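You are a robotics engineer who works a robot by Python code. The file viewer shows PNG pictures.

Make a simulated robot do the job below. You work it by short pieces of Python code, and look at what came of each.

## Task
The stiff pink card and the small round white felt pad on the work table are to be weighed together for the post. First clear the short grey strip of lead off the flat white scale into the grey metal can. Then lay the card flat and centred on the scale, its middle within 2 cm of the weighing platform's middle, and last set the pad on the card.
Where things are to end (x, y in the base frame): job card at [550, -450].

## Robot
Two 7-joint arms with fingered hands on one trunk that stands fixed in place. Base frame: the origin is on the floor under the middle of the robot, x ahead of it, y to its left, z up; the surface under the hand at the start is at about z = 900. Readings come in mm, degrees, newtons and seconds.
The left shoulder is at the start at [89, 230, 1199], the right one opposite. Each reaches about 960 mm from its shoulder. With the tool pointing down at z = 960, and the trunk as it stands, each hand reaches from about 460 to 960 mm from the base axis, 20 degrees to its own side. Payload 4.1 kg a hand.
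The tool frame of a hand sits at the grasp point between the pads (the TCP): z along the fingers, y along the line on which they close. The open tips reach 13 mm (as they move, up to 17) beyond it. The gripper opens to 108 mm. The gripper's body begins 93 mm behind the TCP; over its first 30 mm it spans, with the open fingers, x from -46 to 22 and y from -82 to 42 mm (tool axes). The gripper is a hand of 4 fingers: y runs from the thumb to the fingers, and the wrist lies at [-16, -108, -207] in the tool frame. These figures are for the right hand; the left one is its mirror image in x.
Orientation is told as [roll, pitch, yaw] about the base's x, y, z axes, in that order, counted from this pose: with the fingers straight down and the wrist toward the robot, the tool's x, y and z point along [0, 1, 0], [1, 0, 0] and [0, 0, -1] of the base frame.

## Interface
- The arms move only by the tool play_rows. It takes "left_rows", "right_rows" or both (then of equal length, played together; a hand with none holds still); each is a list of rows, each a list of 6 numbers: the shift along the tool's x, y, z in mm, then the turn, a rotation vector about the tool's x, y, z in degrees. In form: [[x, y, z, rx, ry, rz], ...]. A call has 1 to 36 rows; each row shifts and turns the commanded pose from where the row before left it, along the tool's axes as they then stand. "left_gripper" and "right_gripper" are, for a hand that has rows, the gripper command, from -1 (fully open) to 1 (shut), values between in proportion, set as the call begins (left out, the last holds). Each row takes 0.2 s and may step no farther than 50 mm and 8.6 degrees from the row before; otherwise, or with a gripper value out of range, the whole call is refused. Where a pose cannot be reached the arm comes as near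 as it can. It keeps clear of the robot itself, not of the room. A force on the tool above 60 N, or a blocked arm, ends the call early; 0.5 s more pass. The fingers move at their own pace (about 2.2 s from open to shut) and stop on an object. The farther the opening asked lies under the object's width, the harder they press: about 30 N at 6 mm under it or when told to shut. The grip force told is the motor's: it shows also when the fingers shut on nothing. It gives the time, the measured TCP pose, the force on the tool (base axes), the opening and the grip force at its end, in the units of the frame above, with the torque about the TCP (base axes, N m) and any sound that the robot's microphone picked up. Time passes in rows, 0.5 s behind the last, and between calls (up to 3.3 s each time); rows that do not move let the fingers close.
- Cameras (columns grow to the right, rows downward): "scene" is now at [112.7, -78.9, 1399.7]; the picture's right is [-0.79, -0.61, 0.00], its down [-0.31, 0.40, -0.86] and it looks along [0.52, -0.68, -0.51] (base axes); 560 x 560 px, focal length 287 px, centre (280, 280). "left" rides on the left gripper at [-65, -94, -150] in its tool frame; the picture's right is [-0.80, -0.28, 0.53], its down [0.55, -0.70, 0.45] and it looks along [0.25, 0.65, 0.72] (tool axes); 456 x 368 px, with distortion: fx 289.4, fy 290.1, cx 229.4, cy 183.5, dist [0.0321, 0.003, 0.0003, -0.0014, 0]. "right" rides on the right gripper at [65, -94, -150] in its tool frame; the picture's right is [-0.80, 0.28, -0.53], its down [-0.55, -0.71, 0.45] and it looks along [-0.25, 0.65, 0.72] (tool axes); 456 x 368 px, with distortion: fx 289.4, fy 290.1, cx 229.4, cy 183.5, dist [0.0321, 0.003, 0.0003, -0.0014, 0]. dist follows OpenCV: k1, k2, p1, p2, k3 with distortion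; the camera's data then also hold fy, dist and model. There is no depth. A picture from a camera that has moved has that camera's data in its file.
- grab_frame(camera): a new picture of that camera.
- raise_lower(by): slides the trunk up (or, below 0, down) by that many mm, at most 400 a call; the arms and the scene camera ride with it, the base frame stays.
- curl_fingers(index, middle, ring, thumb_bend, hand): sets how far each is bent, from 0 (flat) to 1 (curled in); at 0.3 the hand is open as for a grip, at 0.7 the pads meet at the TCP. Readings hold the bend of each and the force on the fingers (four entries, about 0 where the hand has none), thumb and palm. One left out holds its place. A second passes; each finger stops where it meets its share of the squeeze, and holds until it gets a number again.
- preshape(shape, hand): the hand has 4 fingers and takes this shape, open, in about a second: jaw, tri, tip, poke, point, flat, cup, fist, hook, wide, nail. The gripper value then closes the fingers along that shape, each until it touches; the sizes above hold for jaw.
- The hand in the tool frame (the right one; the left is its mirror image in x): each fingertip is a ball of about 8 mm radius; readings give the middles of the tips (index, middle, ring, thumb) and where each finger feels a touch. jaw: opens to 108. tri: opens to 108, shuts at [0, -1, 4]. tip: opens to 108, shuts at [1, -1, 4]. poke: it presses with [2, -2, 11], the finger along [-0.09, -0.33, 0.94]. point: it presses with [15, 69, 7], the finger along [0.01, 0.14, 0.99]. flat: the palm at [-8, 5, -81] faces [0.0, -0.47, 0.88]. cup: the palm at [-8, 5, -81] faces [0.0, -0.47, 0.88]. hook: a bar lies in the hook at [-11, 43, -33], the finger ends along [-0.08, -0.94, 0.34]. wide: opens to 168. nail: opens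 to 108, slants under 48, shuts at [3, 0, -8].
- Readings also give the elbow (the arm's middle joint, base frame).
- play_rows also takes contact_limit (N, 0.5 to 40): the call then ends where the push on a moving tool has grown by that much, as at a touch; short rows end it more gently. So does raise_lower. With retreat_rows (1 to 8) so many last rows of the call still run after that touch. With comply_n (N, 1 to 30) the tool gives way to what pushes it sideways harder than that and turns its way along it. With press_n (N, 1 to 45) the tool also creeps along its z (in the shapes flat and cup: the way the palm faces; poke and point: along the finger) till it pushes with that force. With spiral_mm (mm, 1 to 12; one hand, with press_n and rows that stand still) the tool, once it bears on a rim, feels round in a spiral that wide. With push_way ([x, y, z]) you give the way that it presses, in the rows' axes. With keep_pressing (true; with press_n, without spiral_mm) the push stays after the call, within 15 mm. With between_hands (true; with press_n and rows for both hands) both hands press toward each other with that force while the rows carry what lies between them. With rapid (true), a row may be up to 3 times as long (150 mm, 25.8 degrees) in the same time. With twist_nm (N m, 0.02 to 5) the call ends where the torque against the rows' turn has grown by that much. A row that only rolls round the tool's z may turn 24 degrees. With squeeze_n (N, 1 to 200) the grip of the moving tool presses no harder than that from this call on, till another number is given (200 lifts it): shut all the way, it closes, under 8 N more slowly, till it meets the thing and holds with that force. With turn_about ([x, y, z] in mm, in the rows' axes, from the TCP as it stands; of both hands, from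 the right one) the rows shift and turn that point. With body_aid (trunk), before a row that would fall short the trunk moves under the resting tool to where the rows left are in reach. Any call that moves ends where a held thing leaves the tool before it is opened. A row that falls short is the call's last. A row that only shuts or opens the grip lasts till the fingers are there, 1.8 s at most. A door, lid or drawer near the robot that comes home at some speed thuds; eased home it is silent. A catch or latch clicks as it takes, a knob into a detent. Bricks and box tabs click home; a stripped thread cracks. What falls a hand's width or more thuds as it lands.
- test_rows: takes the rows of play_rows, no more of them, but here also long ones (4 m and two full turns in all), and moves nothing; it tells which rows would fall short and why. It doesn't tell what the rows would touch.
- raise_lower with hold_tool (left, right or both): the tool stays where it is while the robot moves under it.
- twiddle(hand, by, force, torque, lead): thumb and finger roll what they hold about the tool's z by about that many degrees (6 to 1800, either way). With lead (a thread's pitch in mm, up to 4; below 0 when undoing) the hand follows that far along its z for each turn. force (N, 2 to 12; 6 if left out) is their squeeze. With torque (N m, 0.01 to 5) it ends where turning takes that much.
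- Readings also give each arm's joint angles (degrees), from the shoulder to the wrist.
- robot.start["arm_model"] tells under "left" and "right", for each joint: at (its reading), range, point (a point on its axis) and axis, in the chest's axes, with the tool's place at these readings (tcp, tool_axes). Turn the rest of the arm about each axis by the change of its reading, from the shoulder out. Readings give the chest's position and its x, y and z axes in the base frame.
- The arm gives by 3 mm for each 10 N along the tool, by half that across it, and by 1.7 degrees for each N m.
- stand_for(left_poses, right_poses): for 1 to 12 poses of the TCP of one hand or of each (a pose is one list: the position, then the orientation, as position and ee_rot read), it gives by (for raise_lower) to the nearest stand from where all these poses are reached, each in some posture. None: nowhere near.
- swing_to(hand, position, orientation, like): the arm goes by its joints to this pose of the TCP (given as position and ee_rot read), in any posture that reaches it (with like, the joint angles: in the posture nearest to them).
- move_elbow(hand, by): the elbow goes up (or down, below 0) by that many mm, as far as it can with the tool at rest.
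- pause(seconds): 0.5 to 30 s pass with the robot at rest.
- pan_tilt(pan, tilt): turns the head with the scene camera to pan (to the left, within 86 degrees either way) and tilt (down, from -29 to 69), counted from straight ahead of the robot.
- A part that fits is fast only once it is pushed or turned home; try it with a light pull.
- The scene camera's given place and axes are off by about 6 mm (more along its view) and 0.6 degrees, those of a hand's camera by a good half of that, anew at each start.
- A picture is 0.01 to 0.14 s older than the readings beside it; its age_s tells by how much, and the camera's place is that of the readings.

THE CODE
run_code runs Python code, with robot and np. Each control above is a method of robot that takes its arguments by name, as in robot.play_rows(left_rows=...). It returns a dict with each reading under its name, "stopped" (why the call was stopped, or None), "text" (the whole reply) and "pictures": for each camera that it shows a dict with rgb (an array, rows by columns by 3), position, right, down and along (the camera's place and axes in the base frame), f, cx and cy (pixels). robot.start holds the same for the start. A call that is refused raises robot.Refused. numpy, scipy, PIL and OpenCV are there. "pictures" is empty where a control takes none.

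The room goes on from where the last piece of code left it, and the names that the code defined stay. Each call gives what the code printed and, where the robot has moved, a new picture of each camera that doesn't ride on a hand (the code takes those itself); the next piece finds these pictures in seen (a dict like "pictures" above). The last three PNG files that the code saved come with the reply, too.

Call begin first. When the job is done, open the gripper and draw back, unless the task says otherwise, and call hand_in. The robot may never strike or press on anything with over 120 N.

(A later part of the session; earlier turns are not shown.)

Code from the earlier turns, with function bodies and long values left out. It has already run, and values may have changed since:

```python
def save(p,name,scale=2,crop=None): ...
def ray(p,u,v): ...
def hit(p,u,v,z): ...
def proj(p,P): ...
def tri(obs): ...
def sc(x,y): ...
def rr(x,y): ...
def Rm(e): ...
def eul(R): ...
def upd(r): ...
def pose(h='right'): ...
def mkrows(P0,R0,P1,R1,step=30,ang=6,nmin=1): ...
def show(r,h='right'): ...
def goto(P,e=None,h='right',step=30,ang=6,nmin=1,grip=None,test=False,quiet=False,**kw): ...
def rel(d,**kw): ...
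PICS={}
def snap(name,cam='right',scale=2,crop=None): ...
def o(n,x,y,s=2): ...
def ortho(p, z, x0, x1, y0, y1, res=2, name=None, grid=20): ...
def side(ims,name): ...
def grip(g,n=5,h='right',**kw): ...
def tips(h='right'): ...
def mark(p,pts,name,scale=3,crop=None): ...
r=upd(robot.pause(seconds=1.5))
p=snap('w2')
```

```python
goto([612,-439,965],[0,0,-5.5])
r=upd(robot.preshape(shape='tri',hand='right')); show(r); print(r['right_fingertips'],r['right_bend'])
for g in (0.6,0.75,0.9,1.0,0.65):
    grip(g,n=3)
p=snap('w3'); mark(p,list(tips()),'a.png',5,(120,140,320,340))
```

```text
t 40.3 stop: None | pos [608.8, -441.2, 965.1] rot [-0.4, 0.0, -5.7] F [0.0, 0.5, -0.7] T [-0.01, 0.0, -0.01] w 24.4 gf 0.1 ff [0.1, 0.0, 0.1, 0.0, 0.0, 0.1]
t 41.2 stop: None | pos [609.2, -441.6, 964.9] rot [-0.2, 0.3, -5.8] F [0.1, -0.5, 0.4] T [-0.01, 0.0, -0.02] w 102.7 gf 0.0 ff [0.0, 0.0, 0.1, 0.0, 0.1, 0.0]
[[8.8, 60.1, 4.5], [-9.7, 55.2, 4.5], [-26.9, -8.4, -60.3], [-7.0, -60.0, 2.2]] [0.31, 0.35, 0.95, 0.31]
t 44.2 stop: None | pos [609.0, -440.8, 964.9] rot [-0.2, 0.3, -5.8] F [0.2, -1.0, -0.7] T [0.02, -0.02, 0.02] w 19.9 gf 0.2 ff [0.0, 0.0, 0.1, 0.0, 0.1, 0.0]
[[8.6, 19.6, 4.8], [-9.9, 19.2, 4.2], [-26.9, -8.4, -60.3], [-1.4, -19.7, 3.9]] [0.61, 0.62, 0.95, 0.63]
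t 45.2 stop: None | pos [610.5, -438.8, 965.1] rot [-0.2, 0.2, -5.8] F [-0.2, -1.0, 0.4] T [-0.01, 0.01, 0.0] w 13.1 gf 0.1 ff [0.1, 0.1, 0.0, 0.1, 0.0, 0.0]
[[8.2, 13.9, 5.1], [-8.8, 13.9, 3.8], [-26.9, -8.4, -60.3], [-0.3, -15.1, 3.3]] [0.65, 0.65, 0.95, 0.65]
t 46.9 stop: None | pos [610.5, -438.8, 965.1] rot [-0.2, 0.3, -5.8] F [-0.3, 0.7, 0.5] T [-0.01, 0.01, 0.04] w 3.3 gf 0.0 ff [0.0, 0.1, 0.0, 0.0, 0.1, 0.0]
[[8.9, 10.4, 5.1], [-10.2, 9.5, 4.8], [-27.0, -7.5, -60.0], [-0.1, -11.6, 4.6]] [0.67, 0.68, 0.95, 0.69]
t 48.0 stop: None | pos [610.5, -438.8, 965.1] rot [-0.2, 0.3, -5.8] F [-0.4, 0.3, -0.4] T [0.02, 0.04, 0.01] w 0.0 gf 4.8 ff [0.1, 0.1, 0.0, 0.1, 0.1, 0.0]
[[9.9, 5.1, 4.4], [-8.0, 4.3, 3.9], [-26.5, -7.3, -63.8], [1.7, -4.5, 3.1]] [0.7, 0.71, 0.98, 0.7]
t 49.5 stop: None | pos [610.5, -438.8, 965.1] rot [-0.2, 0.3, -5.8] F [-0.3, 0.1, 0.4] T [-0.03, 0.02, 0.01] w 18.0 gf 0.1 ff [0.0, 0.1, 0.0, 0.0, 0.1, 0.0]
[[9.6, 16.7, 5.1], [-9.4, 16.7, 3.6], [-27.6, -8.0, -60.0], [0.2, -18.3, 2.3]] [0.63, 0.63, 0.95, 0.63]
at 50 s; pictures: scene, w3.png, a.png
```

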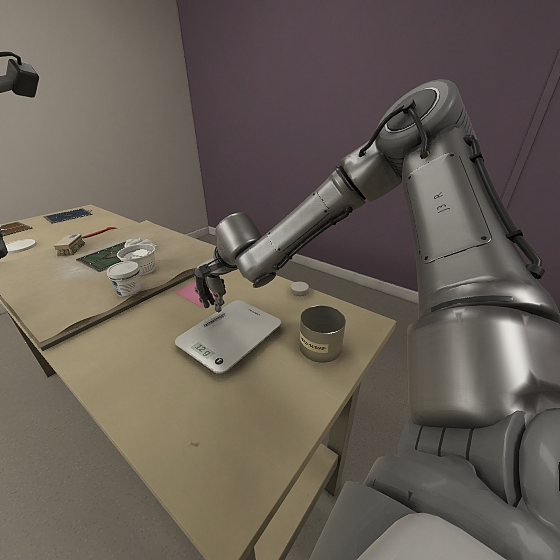

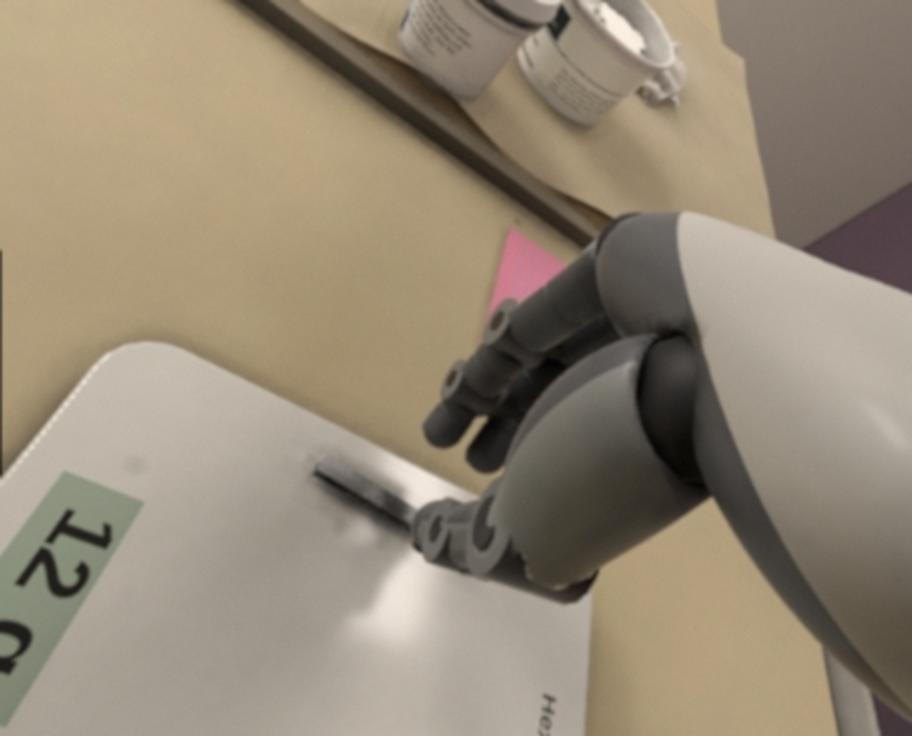

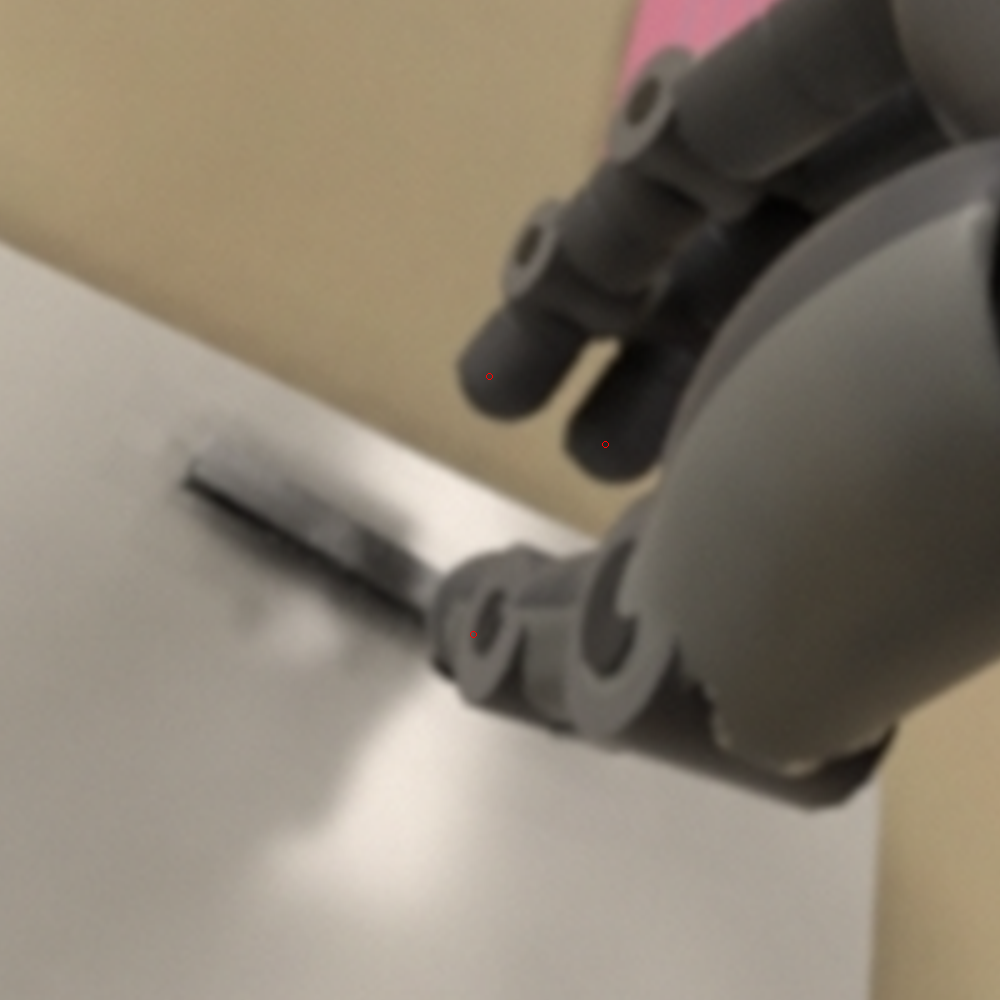

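```python
goto([613,-439,937],[0,-1,-5.5],step=8)
goto([613,-439,934],[0,-1,-5.5],step=3,nmin=2)
r=upd(robot.play_rows(right_rows=[[0]*6]*8,press_n=3)); show(r); print(tips())
p=snap('w4'); mark(p,list(tips()),'a.png',5,(120,140,320,340))
```

```text
t 50.8 stop: None | pos [615.6, -439.6, 937.1] rot [0.3, -1.2, -5.4] F [0.2, 0.6, 0.0] T [-0.04, -0.01, -0.01] w 18.1 gf 0.0 ff [0.1, 0.0, 0.0, 0.0, 0.0, 0.0]
t 51.6 stop: None | pos [612.1, -438.5, 933.3] rot [0.1, -0.8, -5.3] F [-1.1, -0.2, -0.2] T [-0.02, -0.04, 0.0] w 18.1 gf 0.1 ff [0.0, 0.0, 0.0, 0.1, 0.0, 0.0]
t 53.6 stop: None | pos [612.5, -438.7, 931.8] rot [0.1, -0.8, -5.3] F [-0.3, 0.4, 2.5] T [0.03, 0.09, -0.01] w 16.2 gf 0.1 ff [0.1, 0.0, 0.0, 0.0, 2.8, 0.0]
  > right_touch: [-, -, -, [2.1, -21.1, 13.8]]
[[ 630.09 -430.68  926.95]
 [ 628.31 -449.6   928.42]
 [ 601.14 -465.47  991.63]
 [ 593.54 -437.94  927.83]]
at 54 s; pictures: scene, w4.png, a.png
```

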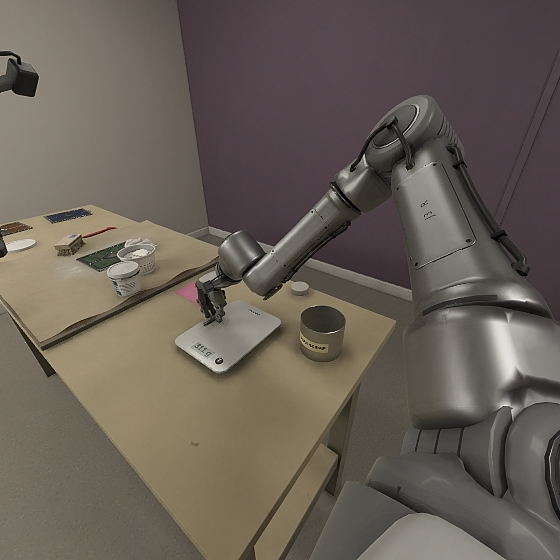

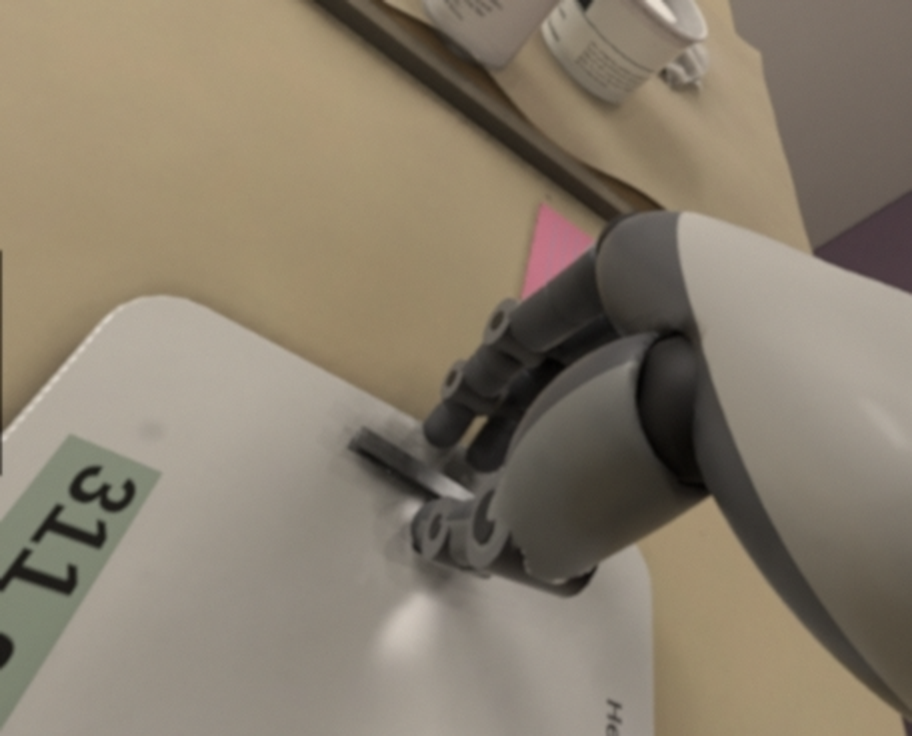

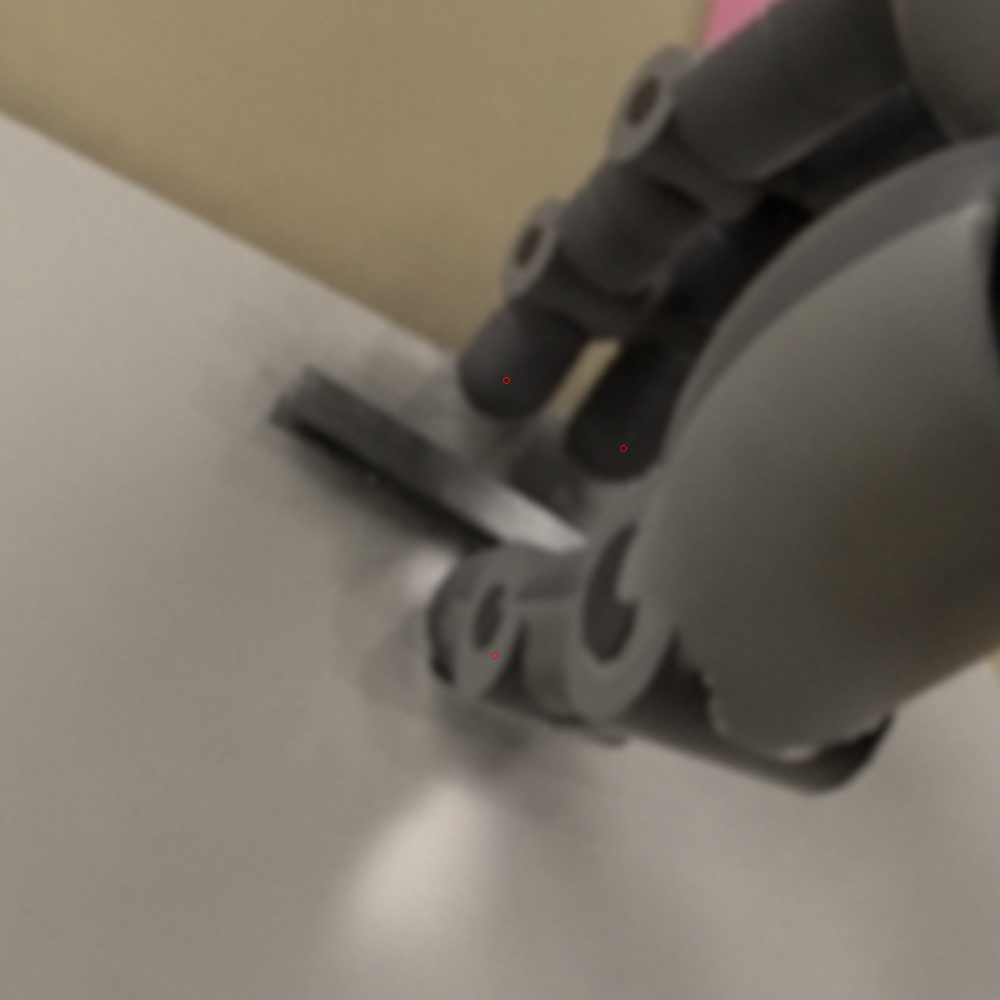

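```python
r=upd(robot.play_rows(right_rows=[[0]*6]*10,right_gripper=1,squeeze_n=2,press_n=2)); show(r); print(r['right_fingertips']);print(tips())
p=snap('w5'); mark(p,list(tips()),'a.png',5,(120,140,320,340))
```

```text
t 56.2 stop: None | pos [612.3, -438.3, 932.4] rot [0.1, -0.9, -5.3] F [0.3, 0.3, 2.7] T [-0.01, 0.03, -0.01] w 1.0 gf 2.2 ff [1.7, 0.7, 0.0, 0.0, 2.4, 0.0]
  > right_touch: [[8.9, 1.7, 8.4], [-9.0, 2.1, 7.8], -, [0.9, -4.1, 8.1]]
[[9.5, 7.0, 4.8], [-9.0, 9.2, 4.0], [-27.7, -8.0, -62.8], [1.4, -9.1, 3.2]]
[[ 620.22 -429.49  927.73]
 [ 620.69 -448.11  928.53]
 [ 600.78 -465.16  995.02]
 [ 603.42 -436.06  929.06]]
at 56 s; pictures: scene, w5.png, a.png
```

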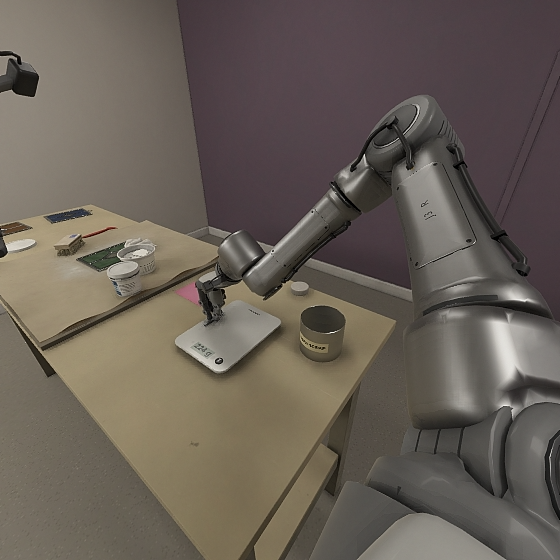

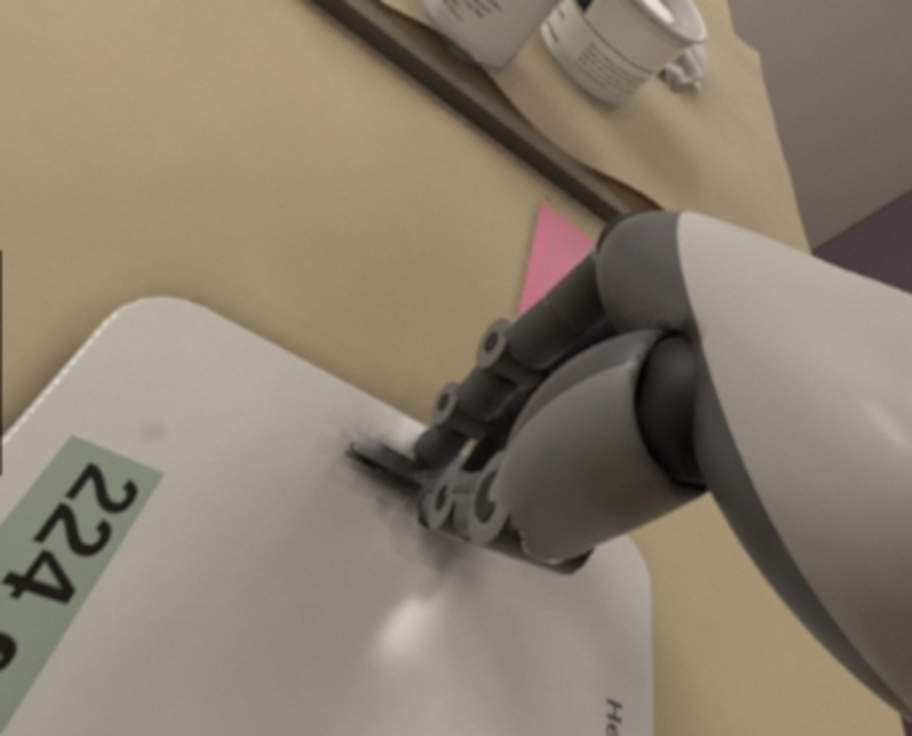

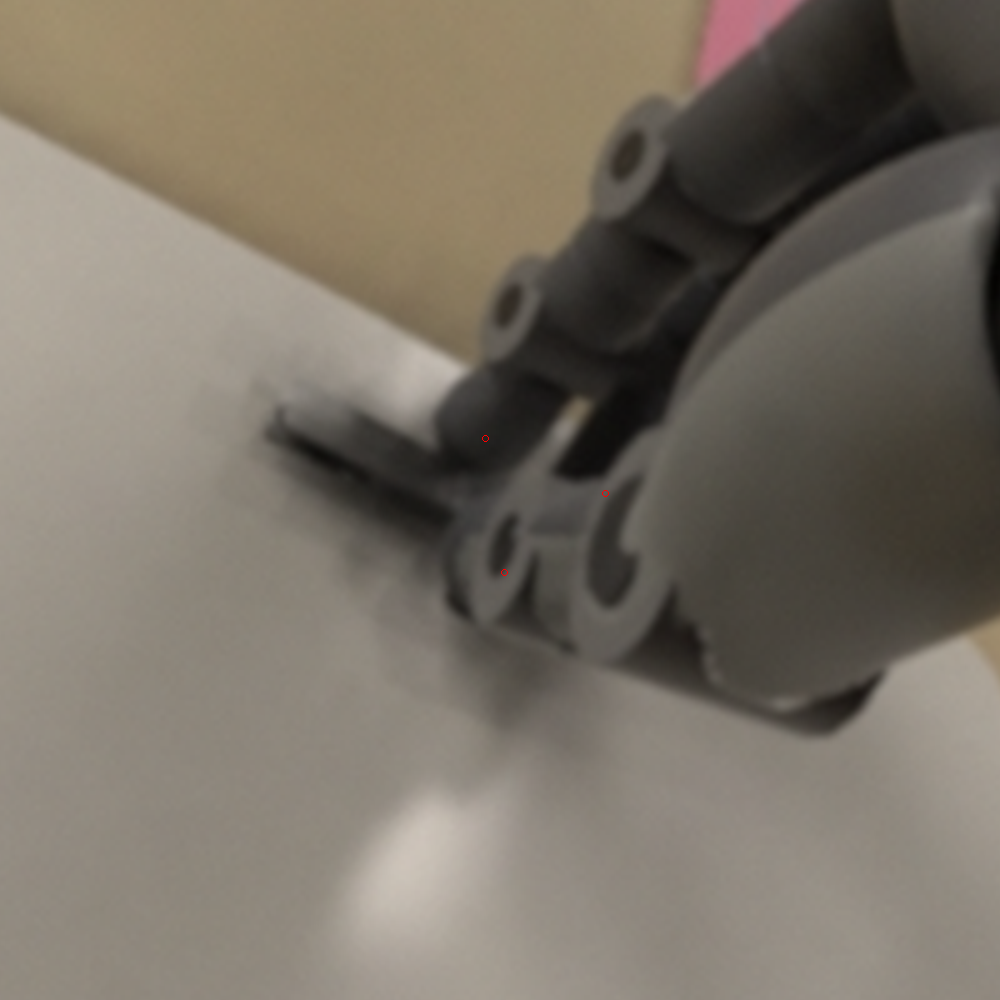

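```python
P,R=pose()
r=goto([600,-500,P[2]],[0,-0.9,0],step=6,press_n=1.5); print(r['right_fingertips'])
p=snap('w6'); ortho(p,924,540,660,-570,-430,5,'a.png',10)
```

```text
t 58.9 stop: None | pos [599.0, -501.7, 933.5] rot [0.0, -1.2, 0.0] F [1.3, -0.3, 1.9] T [0.01, -0.01, -0.01] w 0.7 gf 1.9 ff [1.3, 0.6, 0.1, 0.0, 1.7, 0.0]
  > right_touch: [[9.4, 1.7, 8.6], [-10.0, 3.6, 9.2], -, [1.4, -3.7, 9.3]]
[[9.5, 7.0, 4.8], [-9.0, 9.2, 4.0], [-27.7, -8.0, -62.8], [0.3, -7.7, 3.3]]
at 59 s; pictures: scene, w6.png, a.png
```

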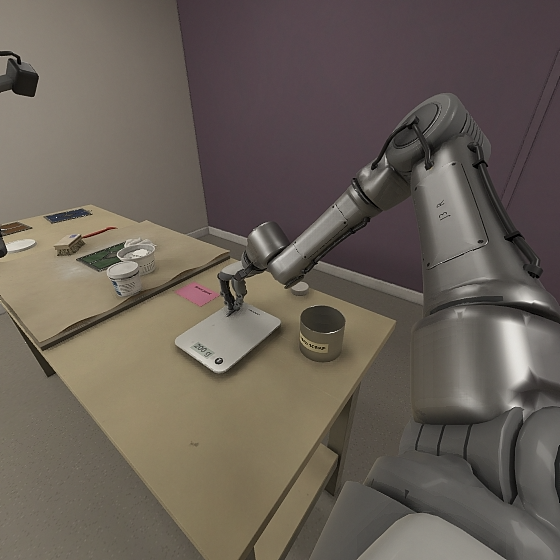

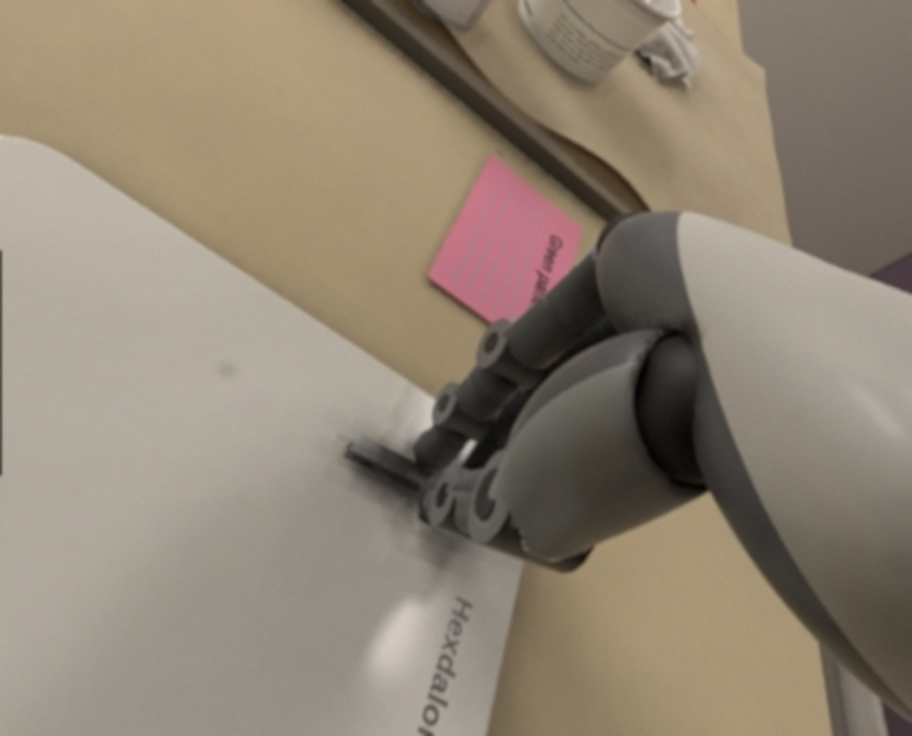

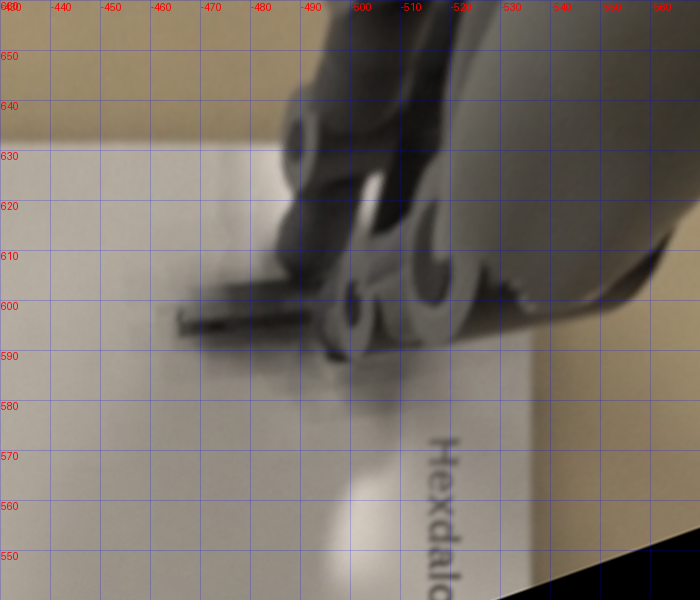

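```python
r=upd(robot.play_rows(right_rows=[[-4,0,0,0,0,0]]*8,press_n=1.2)); show(r)
p=snap('w7'); ortho(p,918.3,540,660,-590,-450,5,'a.png',10)
```

```text
t 60.9 stop: None | pos [598.9, -533.2, 934.8] rot [0.0, -1.2, 0.0] F [0.3, -0.2, 0.6] T [0.0, 0.03, 0.0] w 0.7 gf 2.3 ff [1.0, 0.6, 0.0, 0.0, 1.2, 0.0]
  > right_touch: [[8.3, 0.8, 7.8], [-10.1, 4.0, 9.2], -, [3.4, -2.7, 7.7]]
at 61 s; pictures: scene, w7.png, a.png
```

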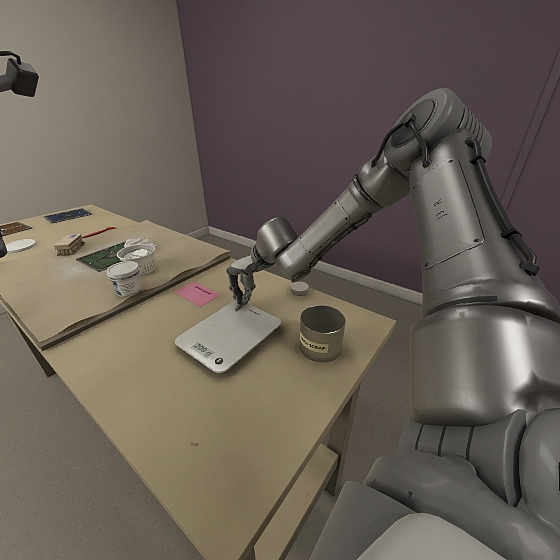

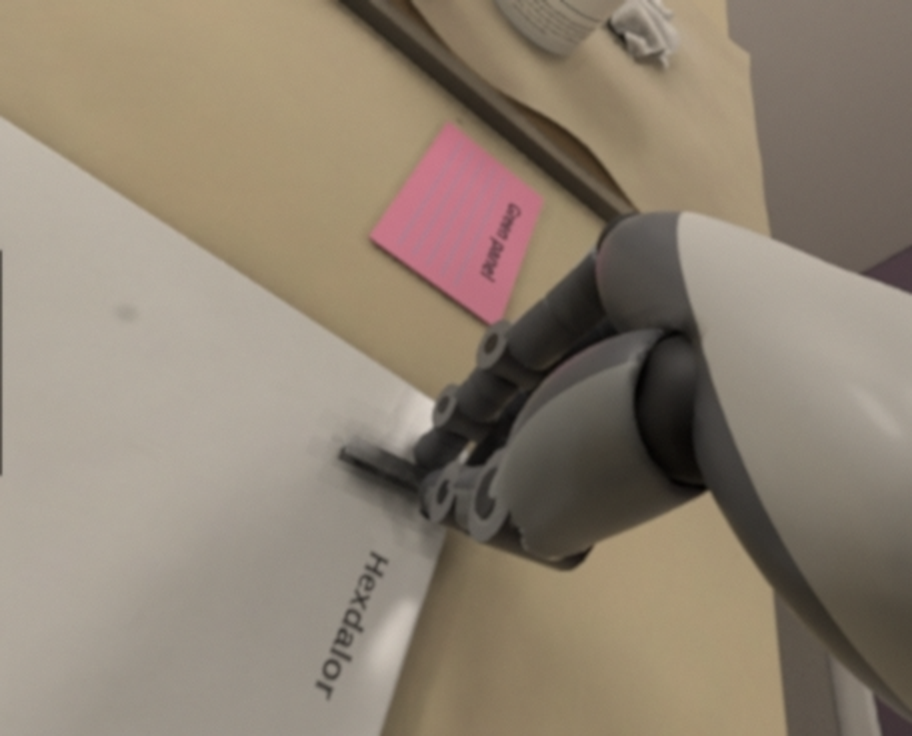

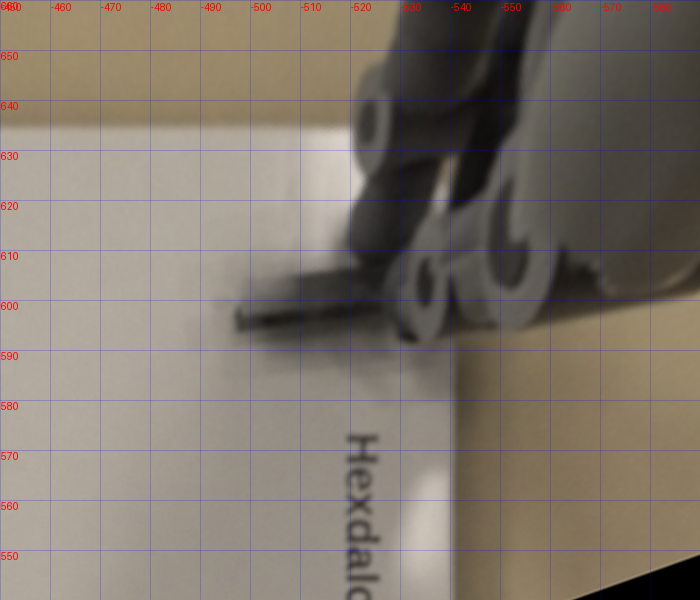

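```python
r=upd(robot.play_rows(right_rows=[[-1.7,0,0,0,0,0]]*3,press_n=1.5)); show(r)
grip(0.6,n=4)
rel([0,0,25],step=8)
goto([600,-590,965],[0,5,0],step=15)
p=snap('w8'); side([ortho(p,z,560,640,-580,-480,5,None,10) for z in (918.3,924)],'a.png')
```

```text
t 62.0 stop: None | pos [600.6, -539.2, 934.0] rot [0.0, -1.1, 0.0] F [-0.1, 0.2, 2.0] T [0.0, -0.01, -0.01] w 0.7 gf 1.6 ff [1.0, 0.4, 0.0, 0.0, 1.2, 0.0]
  > right_touch: [[7.9, 0.9, 7.2], [-10.2, 2.9, 9.8], -, [2.7, -2.5, 8.2]]
t 63.6 stop: None | pos [600.5, -538.8, 933.7] rot [0.0, -1.1, 0.0] F [-0.3, 0.8, 0.1] T [-0.02, -0.04, -0.02] w 19.2 gf 0.0 ff [0.0, 0.0, 0.0, 0.0, 0.0, 0.0]
[[9.0, 18.2, 4.5], [-8.8, 19.0, 4.9], [-26.9, -7.3, -59.6], [-1.3, -19.6, 3.6]] [0.62, 0.62, 0.95, 0.64]
t 64.8 stop: None | pos [599.2, -537.7, 961.0] rot [0.0, -1.2, 0.0] F [-0.2, 0.5, 0.8] T [-0.03, -0.01, -0.02] w 19.2 gf 0.1 ff [0.0, 0.0, 0.1, 0.1, 0.0, 0.1]
t 66.2 stop: None | pos [600.5, -589.3, 965.2] rot [-0.1, 5.2, 0.1] F [0.2, 0.6, -0.5] T [-0.02, -0.02, 0.01] w 19.2 gf 0.1 ff [0.0, 0.1, 0.0, 0.1, 0.0, 0.1]
at 66 s; pictures: scene, w8.png, a.png
```

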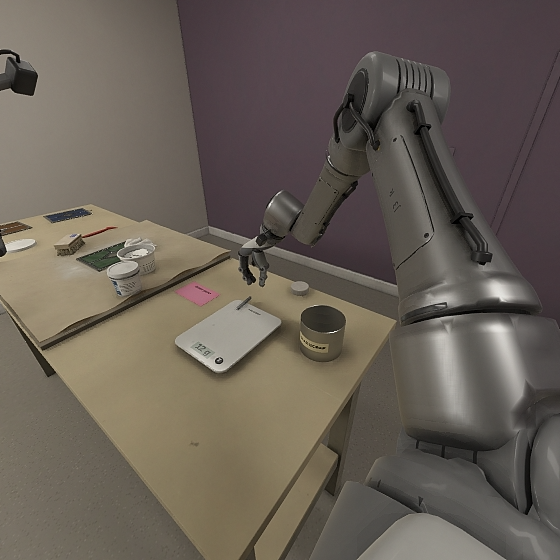

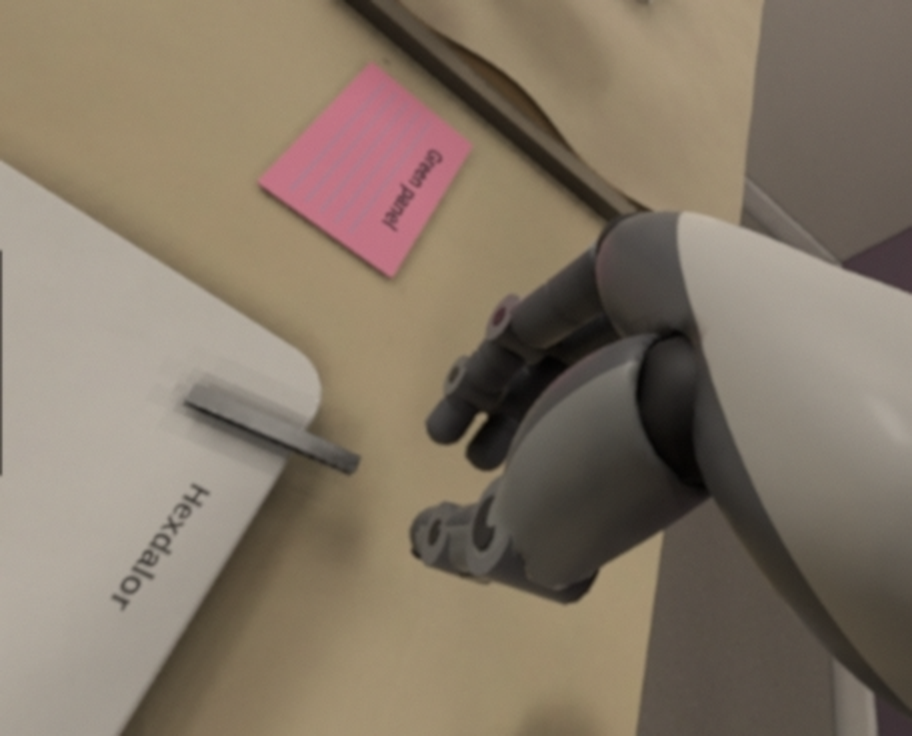

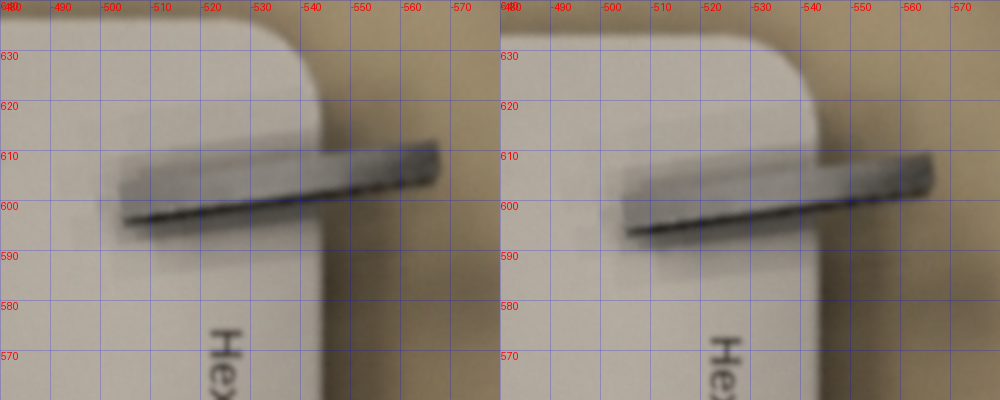

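```python
r=upd(robot.preshape(shape='tip',hand='right')); show(r); print(r['right_fingertips'])
grip(0.6,n=3)
goto([604,-556,950],[0,-1,7],step=12)
goto([604,-556,940],[0,-1,7],step=4)
p=snap('w9'); mark(p,list(tips()),'a.png',5,(120,140,320,340)); print(tips())
ortho(p,923.5,560,640,-580,-480,6,'b.png',10)
```

```text
t 67.1 stop: None | pos [600.6, -589.5, 965.0] rot [0.0, 5.0, 0.0] F [-0.6, -0.4, 0.6] T [0.01, -0.06, 0.03] w 104.1 gf 0.1 ff [0.1, 0.0, 0.0, 0.1, 0.0, 0.1]
[[1.7, 58.6, 3.2], [-10.4, -3.0, -48.2], [-26.9, -7.3, -59.6], [-7.3, -60.7, 2.3]]
t 70.2 stop: None | pos [600.6, -589.5, 965.0] rot [0.0, 5.0, 0.0] F [0.1, 0.3, -1.2] T [0.01, -0.05, 0.04] w 23.0 gf 0.2 ff [0.1, 0.0, 0.0, 0.1, 0.1, 0.0]
[[1.2, 17.2, 4.2], [-10.1, -4.0, -50.8], [-26.9, -7.3, -59.6], [-1.4, -18.6, 3.3]] [0.62, 0.93, 0.95, 0.62]
t 71.4 stop: None | pos [603.5, -556.7, 948.4] rot [-0.3, -0.7, 6.9] F [0.5, 0.6, -0.8] T [-0.06, 0.0, 0.03] w 23.1 gf 0.2 ff [0.1, 0.0, 0.0, 0.0, 0.0, 0.0]
t 72.2 stop: None | pos [604.2, -556.8, 941.9] rot [0.1, -1.0, 6.7] F [0.5, 0.1, -0.8] T [-0.01, 0.02, -0.03] w 23.1 gf 0.0 ff [0.0, 0.0, 0.0, 0.0, 0.0, 0.0]
[[ 621.21 -553.59  938.  ]
 [ 600.54 -567.49  992.6 ]
 [ 599.07 -584.59 1001.32]
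 [ 584.14 -560.46  939.04]]
at 72 s; pictures: scene, w9.png, a.png, b.png
```

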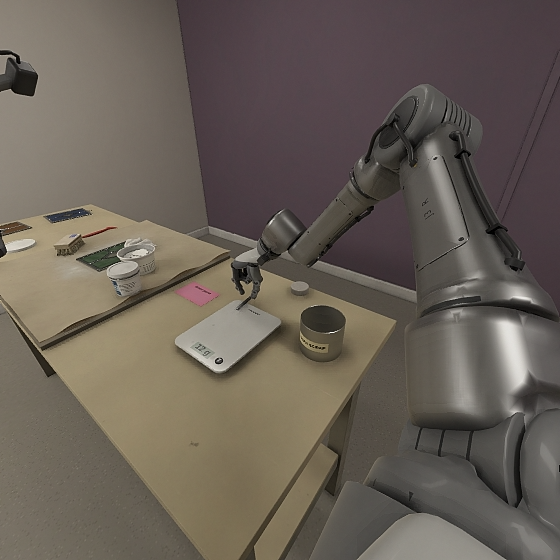

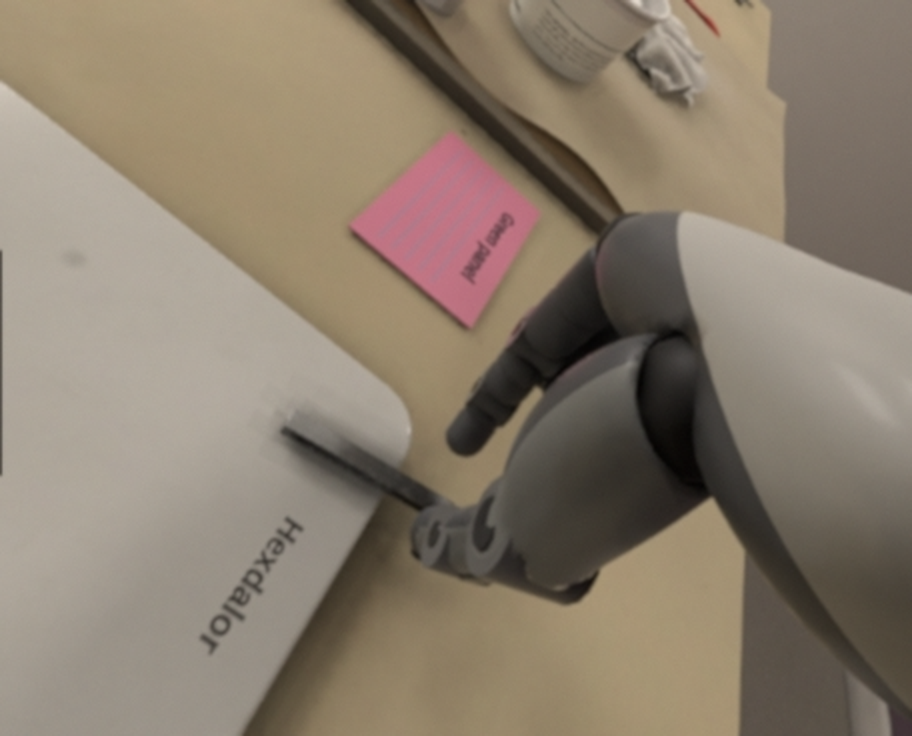

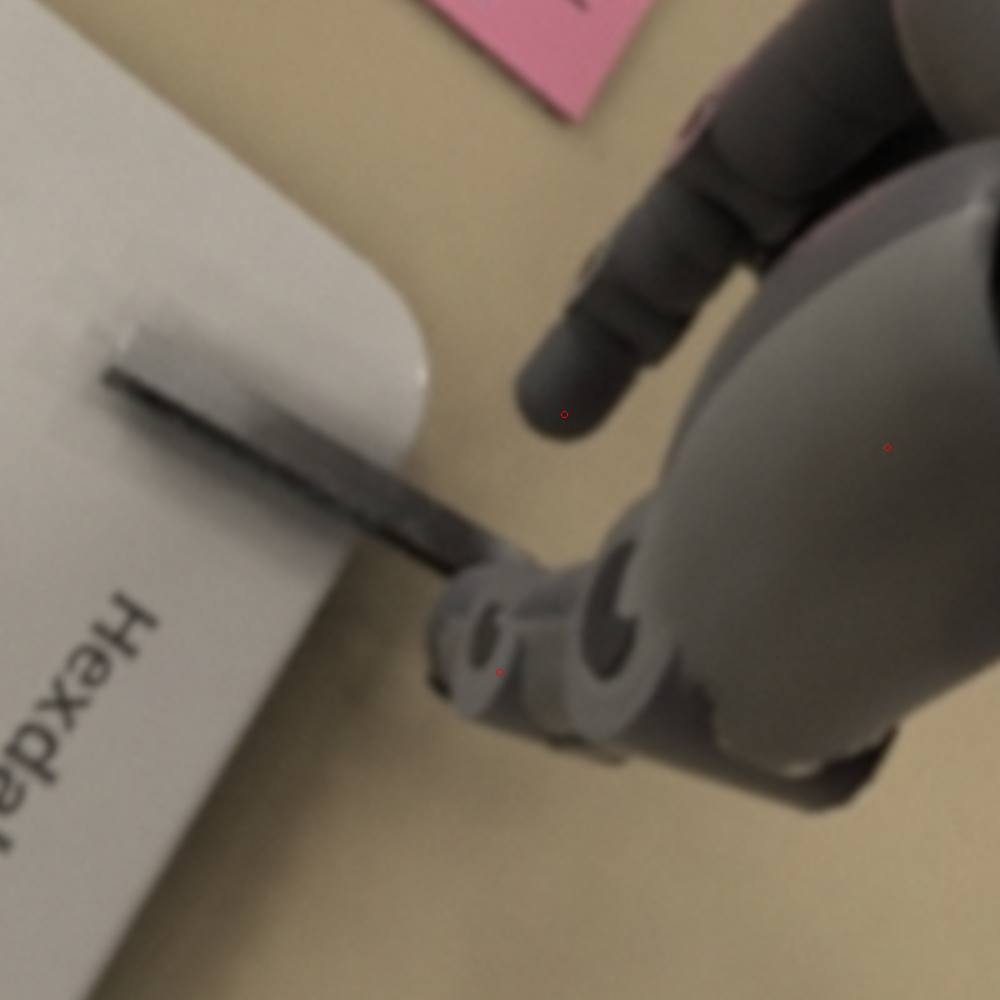

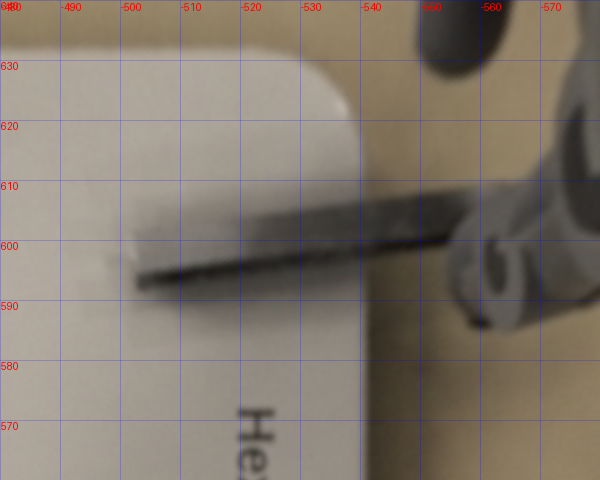

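```python
def fine(P,e=None,h='right',tol=0.7,it=3,**kw):
    for i in range(it):
        r=goto(P,e,h=h,quiet=True,**kw)
        if r['stopped'] or np.linalg.norm(pose(h)[0]-P)<tol: break
    show(r,h); return r
r=goto([604,-555,926.5],[0,-1,7],step=4,contact_limit=2)
if not r['stopped']: r=fine([604,-555,924.8],[0,-1,7],step=2,contact_limit=2)
p=snap('w10'); mark(p,list(tips()),'a.png',5,(120,140,320,340)); print(tips())
```

```text
t 73.5 stop: None | pos [603.9, -553.6, 924.6] rot [0.3, -0.9, 7.3] F [-0.3, -0.1, 0.5] T [0.01, 0.01, -0.01] w 23.1 gf 0.1 ff [0.1, 0.1, 0.0, 0.0, 0.0, 0.0]
t 74.8 stop: None | pos [604.0, -555.3, 924.9] rot [-0.3, -1.1, 7.2] F [0.5, 0.9, -0.7] T [0.02, 0.01, -0.01] w 23.1 gf 0.0 ff [0.0, 0.0, 0.1, 0.0, 0.1, 0.0]
[[ 620.99 -551.97  921.02]
 [ 600.3  -565.68  975.67]
 [ 598.95 -582.74  984.49]
 [ 583.98 -559.15  922.02]]
at 75 s; pictures: scene, w10.png, a.png
```

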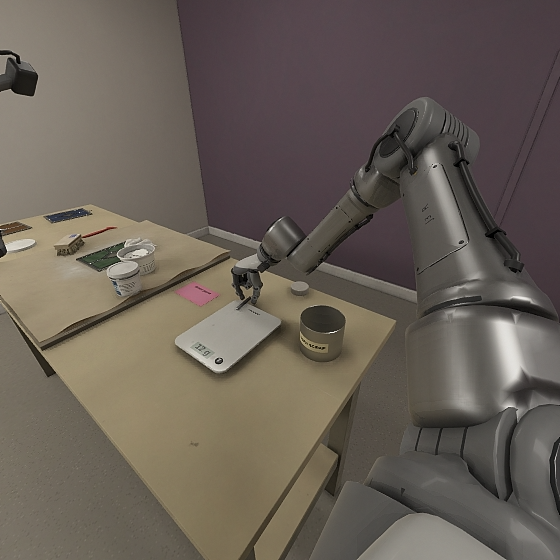

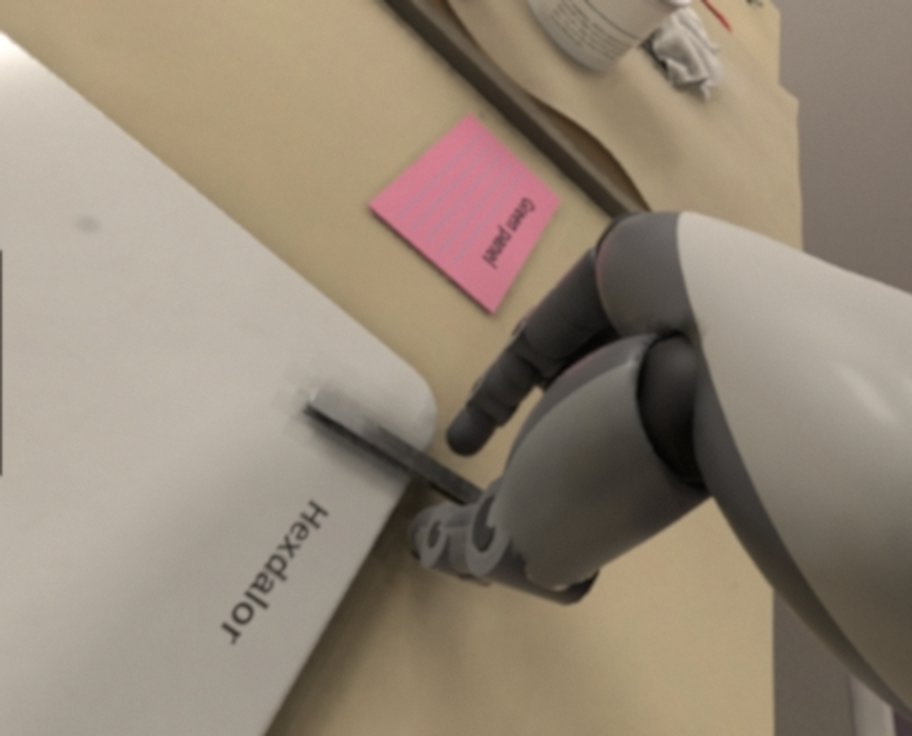

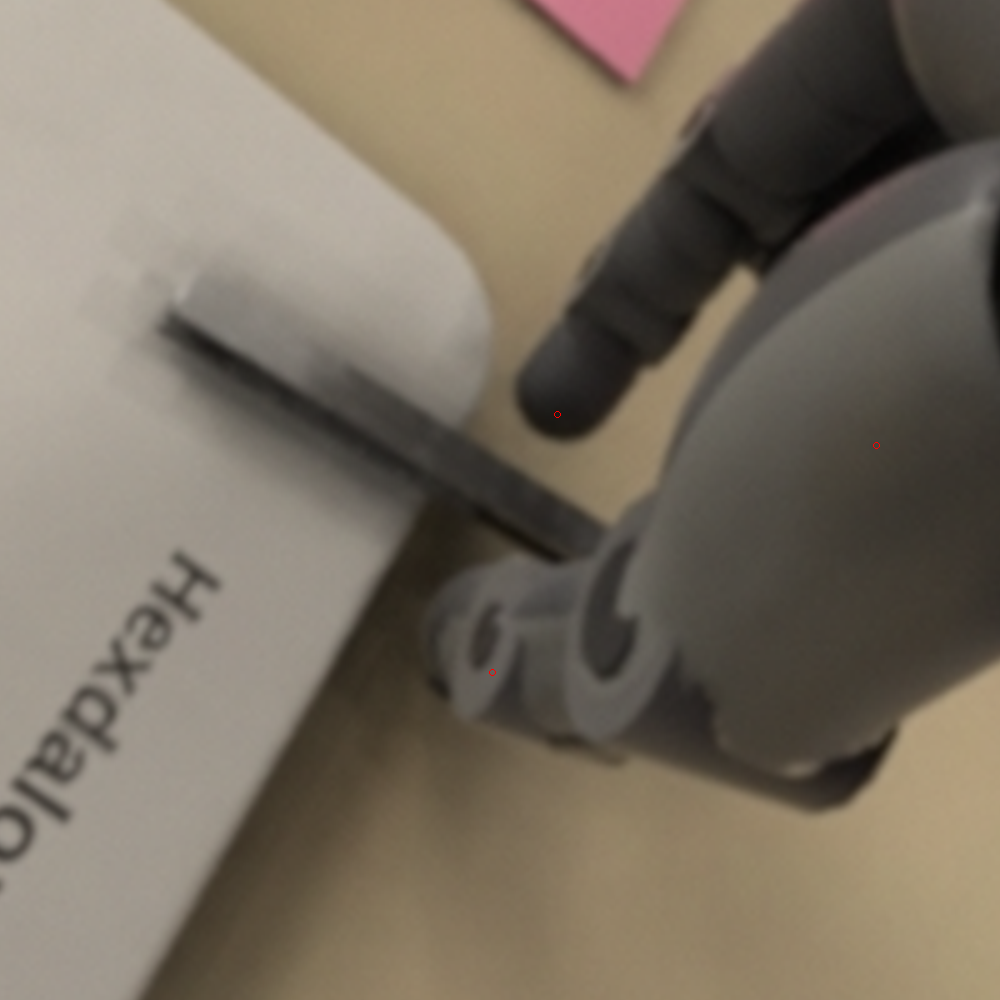

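```python
r=grip(1,n=8,squeeze_n=4); print(tips())
p=snap('w11'); mark(p,list(tips()),'a.png',5,(120,140,320,340))
r=upd(robot.pause(seconds=2)); show(r); print(r['right_fingertips'])
```

```text
t 77.3 stop: None | pos [604.1, -555.5, 924.9] rot [-0.2, -1.1, 7.4] F [-0.6, -0.5, -0.4] T [0.0, 0.02, -0.02] w 2.4 gf 3.8 ff [4.2, 0.0, 0.1, 0.0, 4.0, 0.0]
  > right_touch: [[1.1, 3.7, 3.7], -, -, [0.2, -3.0, 3.8]]
[[0.7, 9.0, 5.6], [-10.8, -3.7, -59.8], [-27.5, -6.9, -66.8], [0.9, -9.7, 3.3]] [0.67, 0.98, 0.99, 0.69]
[[ 613.04 -553.65  919.47]
 [ 600.66 -566.63  984.66]
 [ 599.5  -583.59  991.65]
 [ 594.43 -555.86  921.41]]
t 79.3 stop: None | pos [604.1, -555.5, 924.9] rot [-0.2, -1.1, 7.4] F [0.2, -0.5, 0.1] T [0.01, -0.02, 0.0] w 2.4 gf 4.6 ff [4.1, 0.1, 0.1, 0.0, 4.1, 0.1]
  > right_touch: [[1.3, 3.9, 4.2], -, -, [0.8, -2.7, 4.2]]
[[0.7, 9.0, 5.6], [-10.8, -3.7, -59.8], [-27.5, -6.9, -66.8], [0.9, -9.7, 3.3]]
at 79 s; pictures: scene, w11.png, a.png
```

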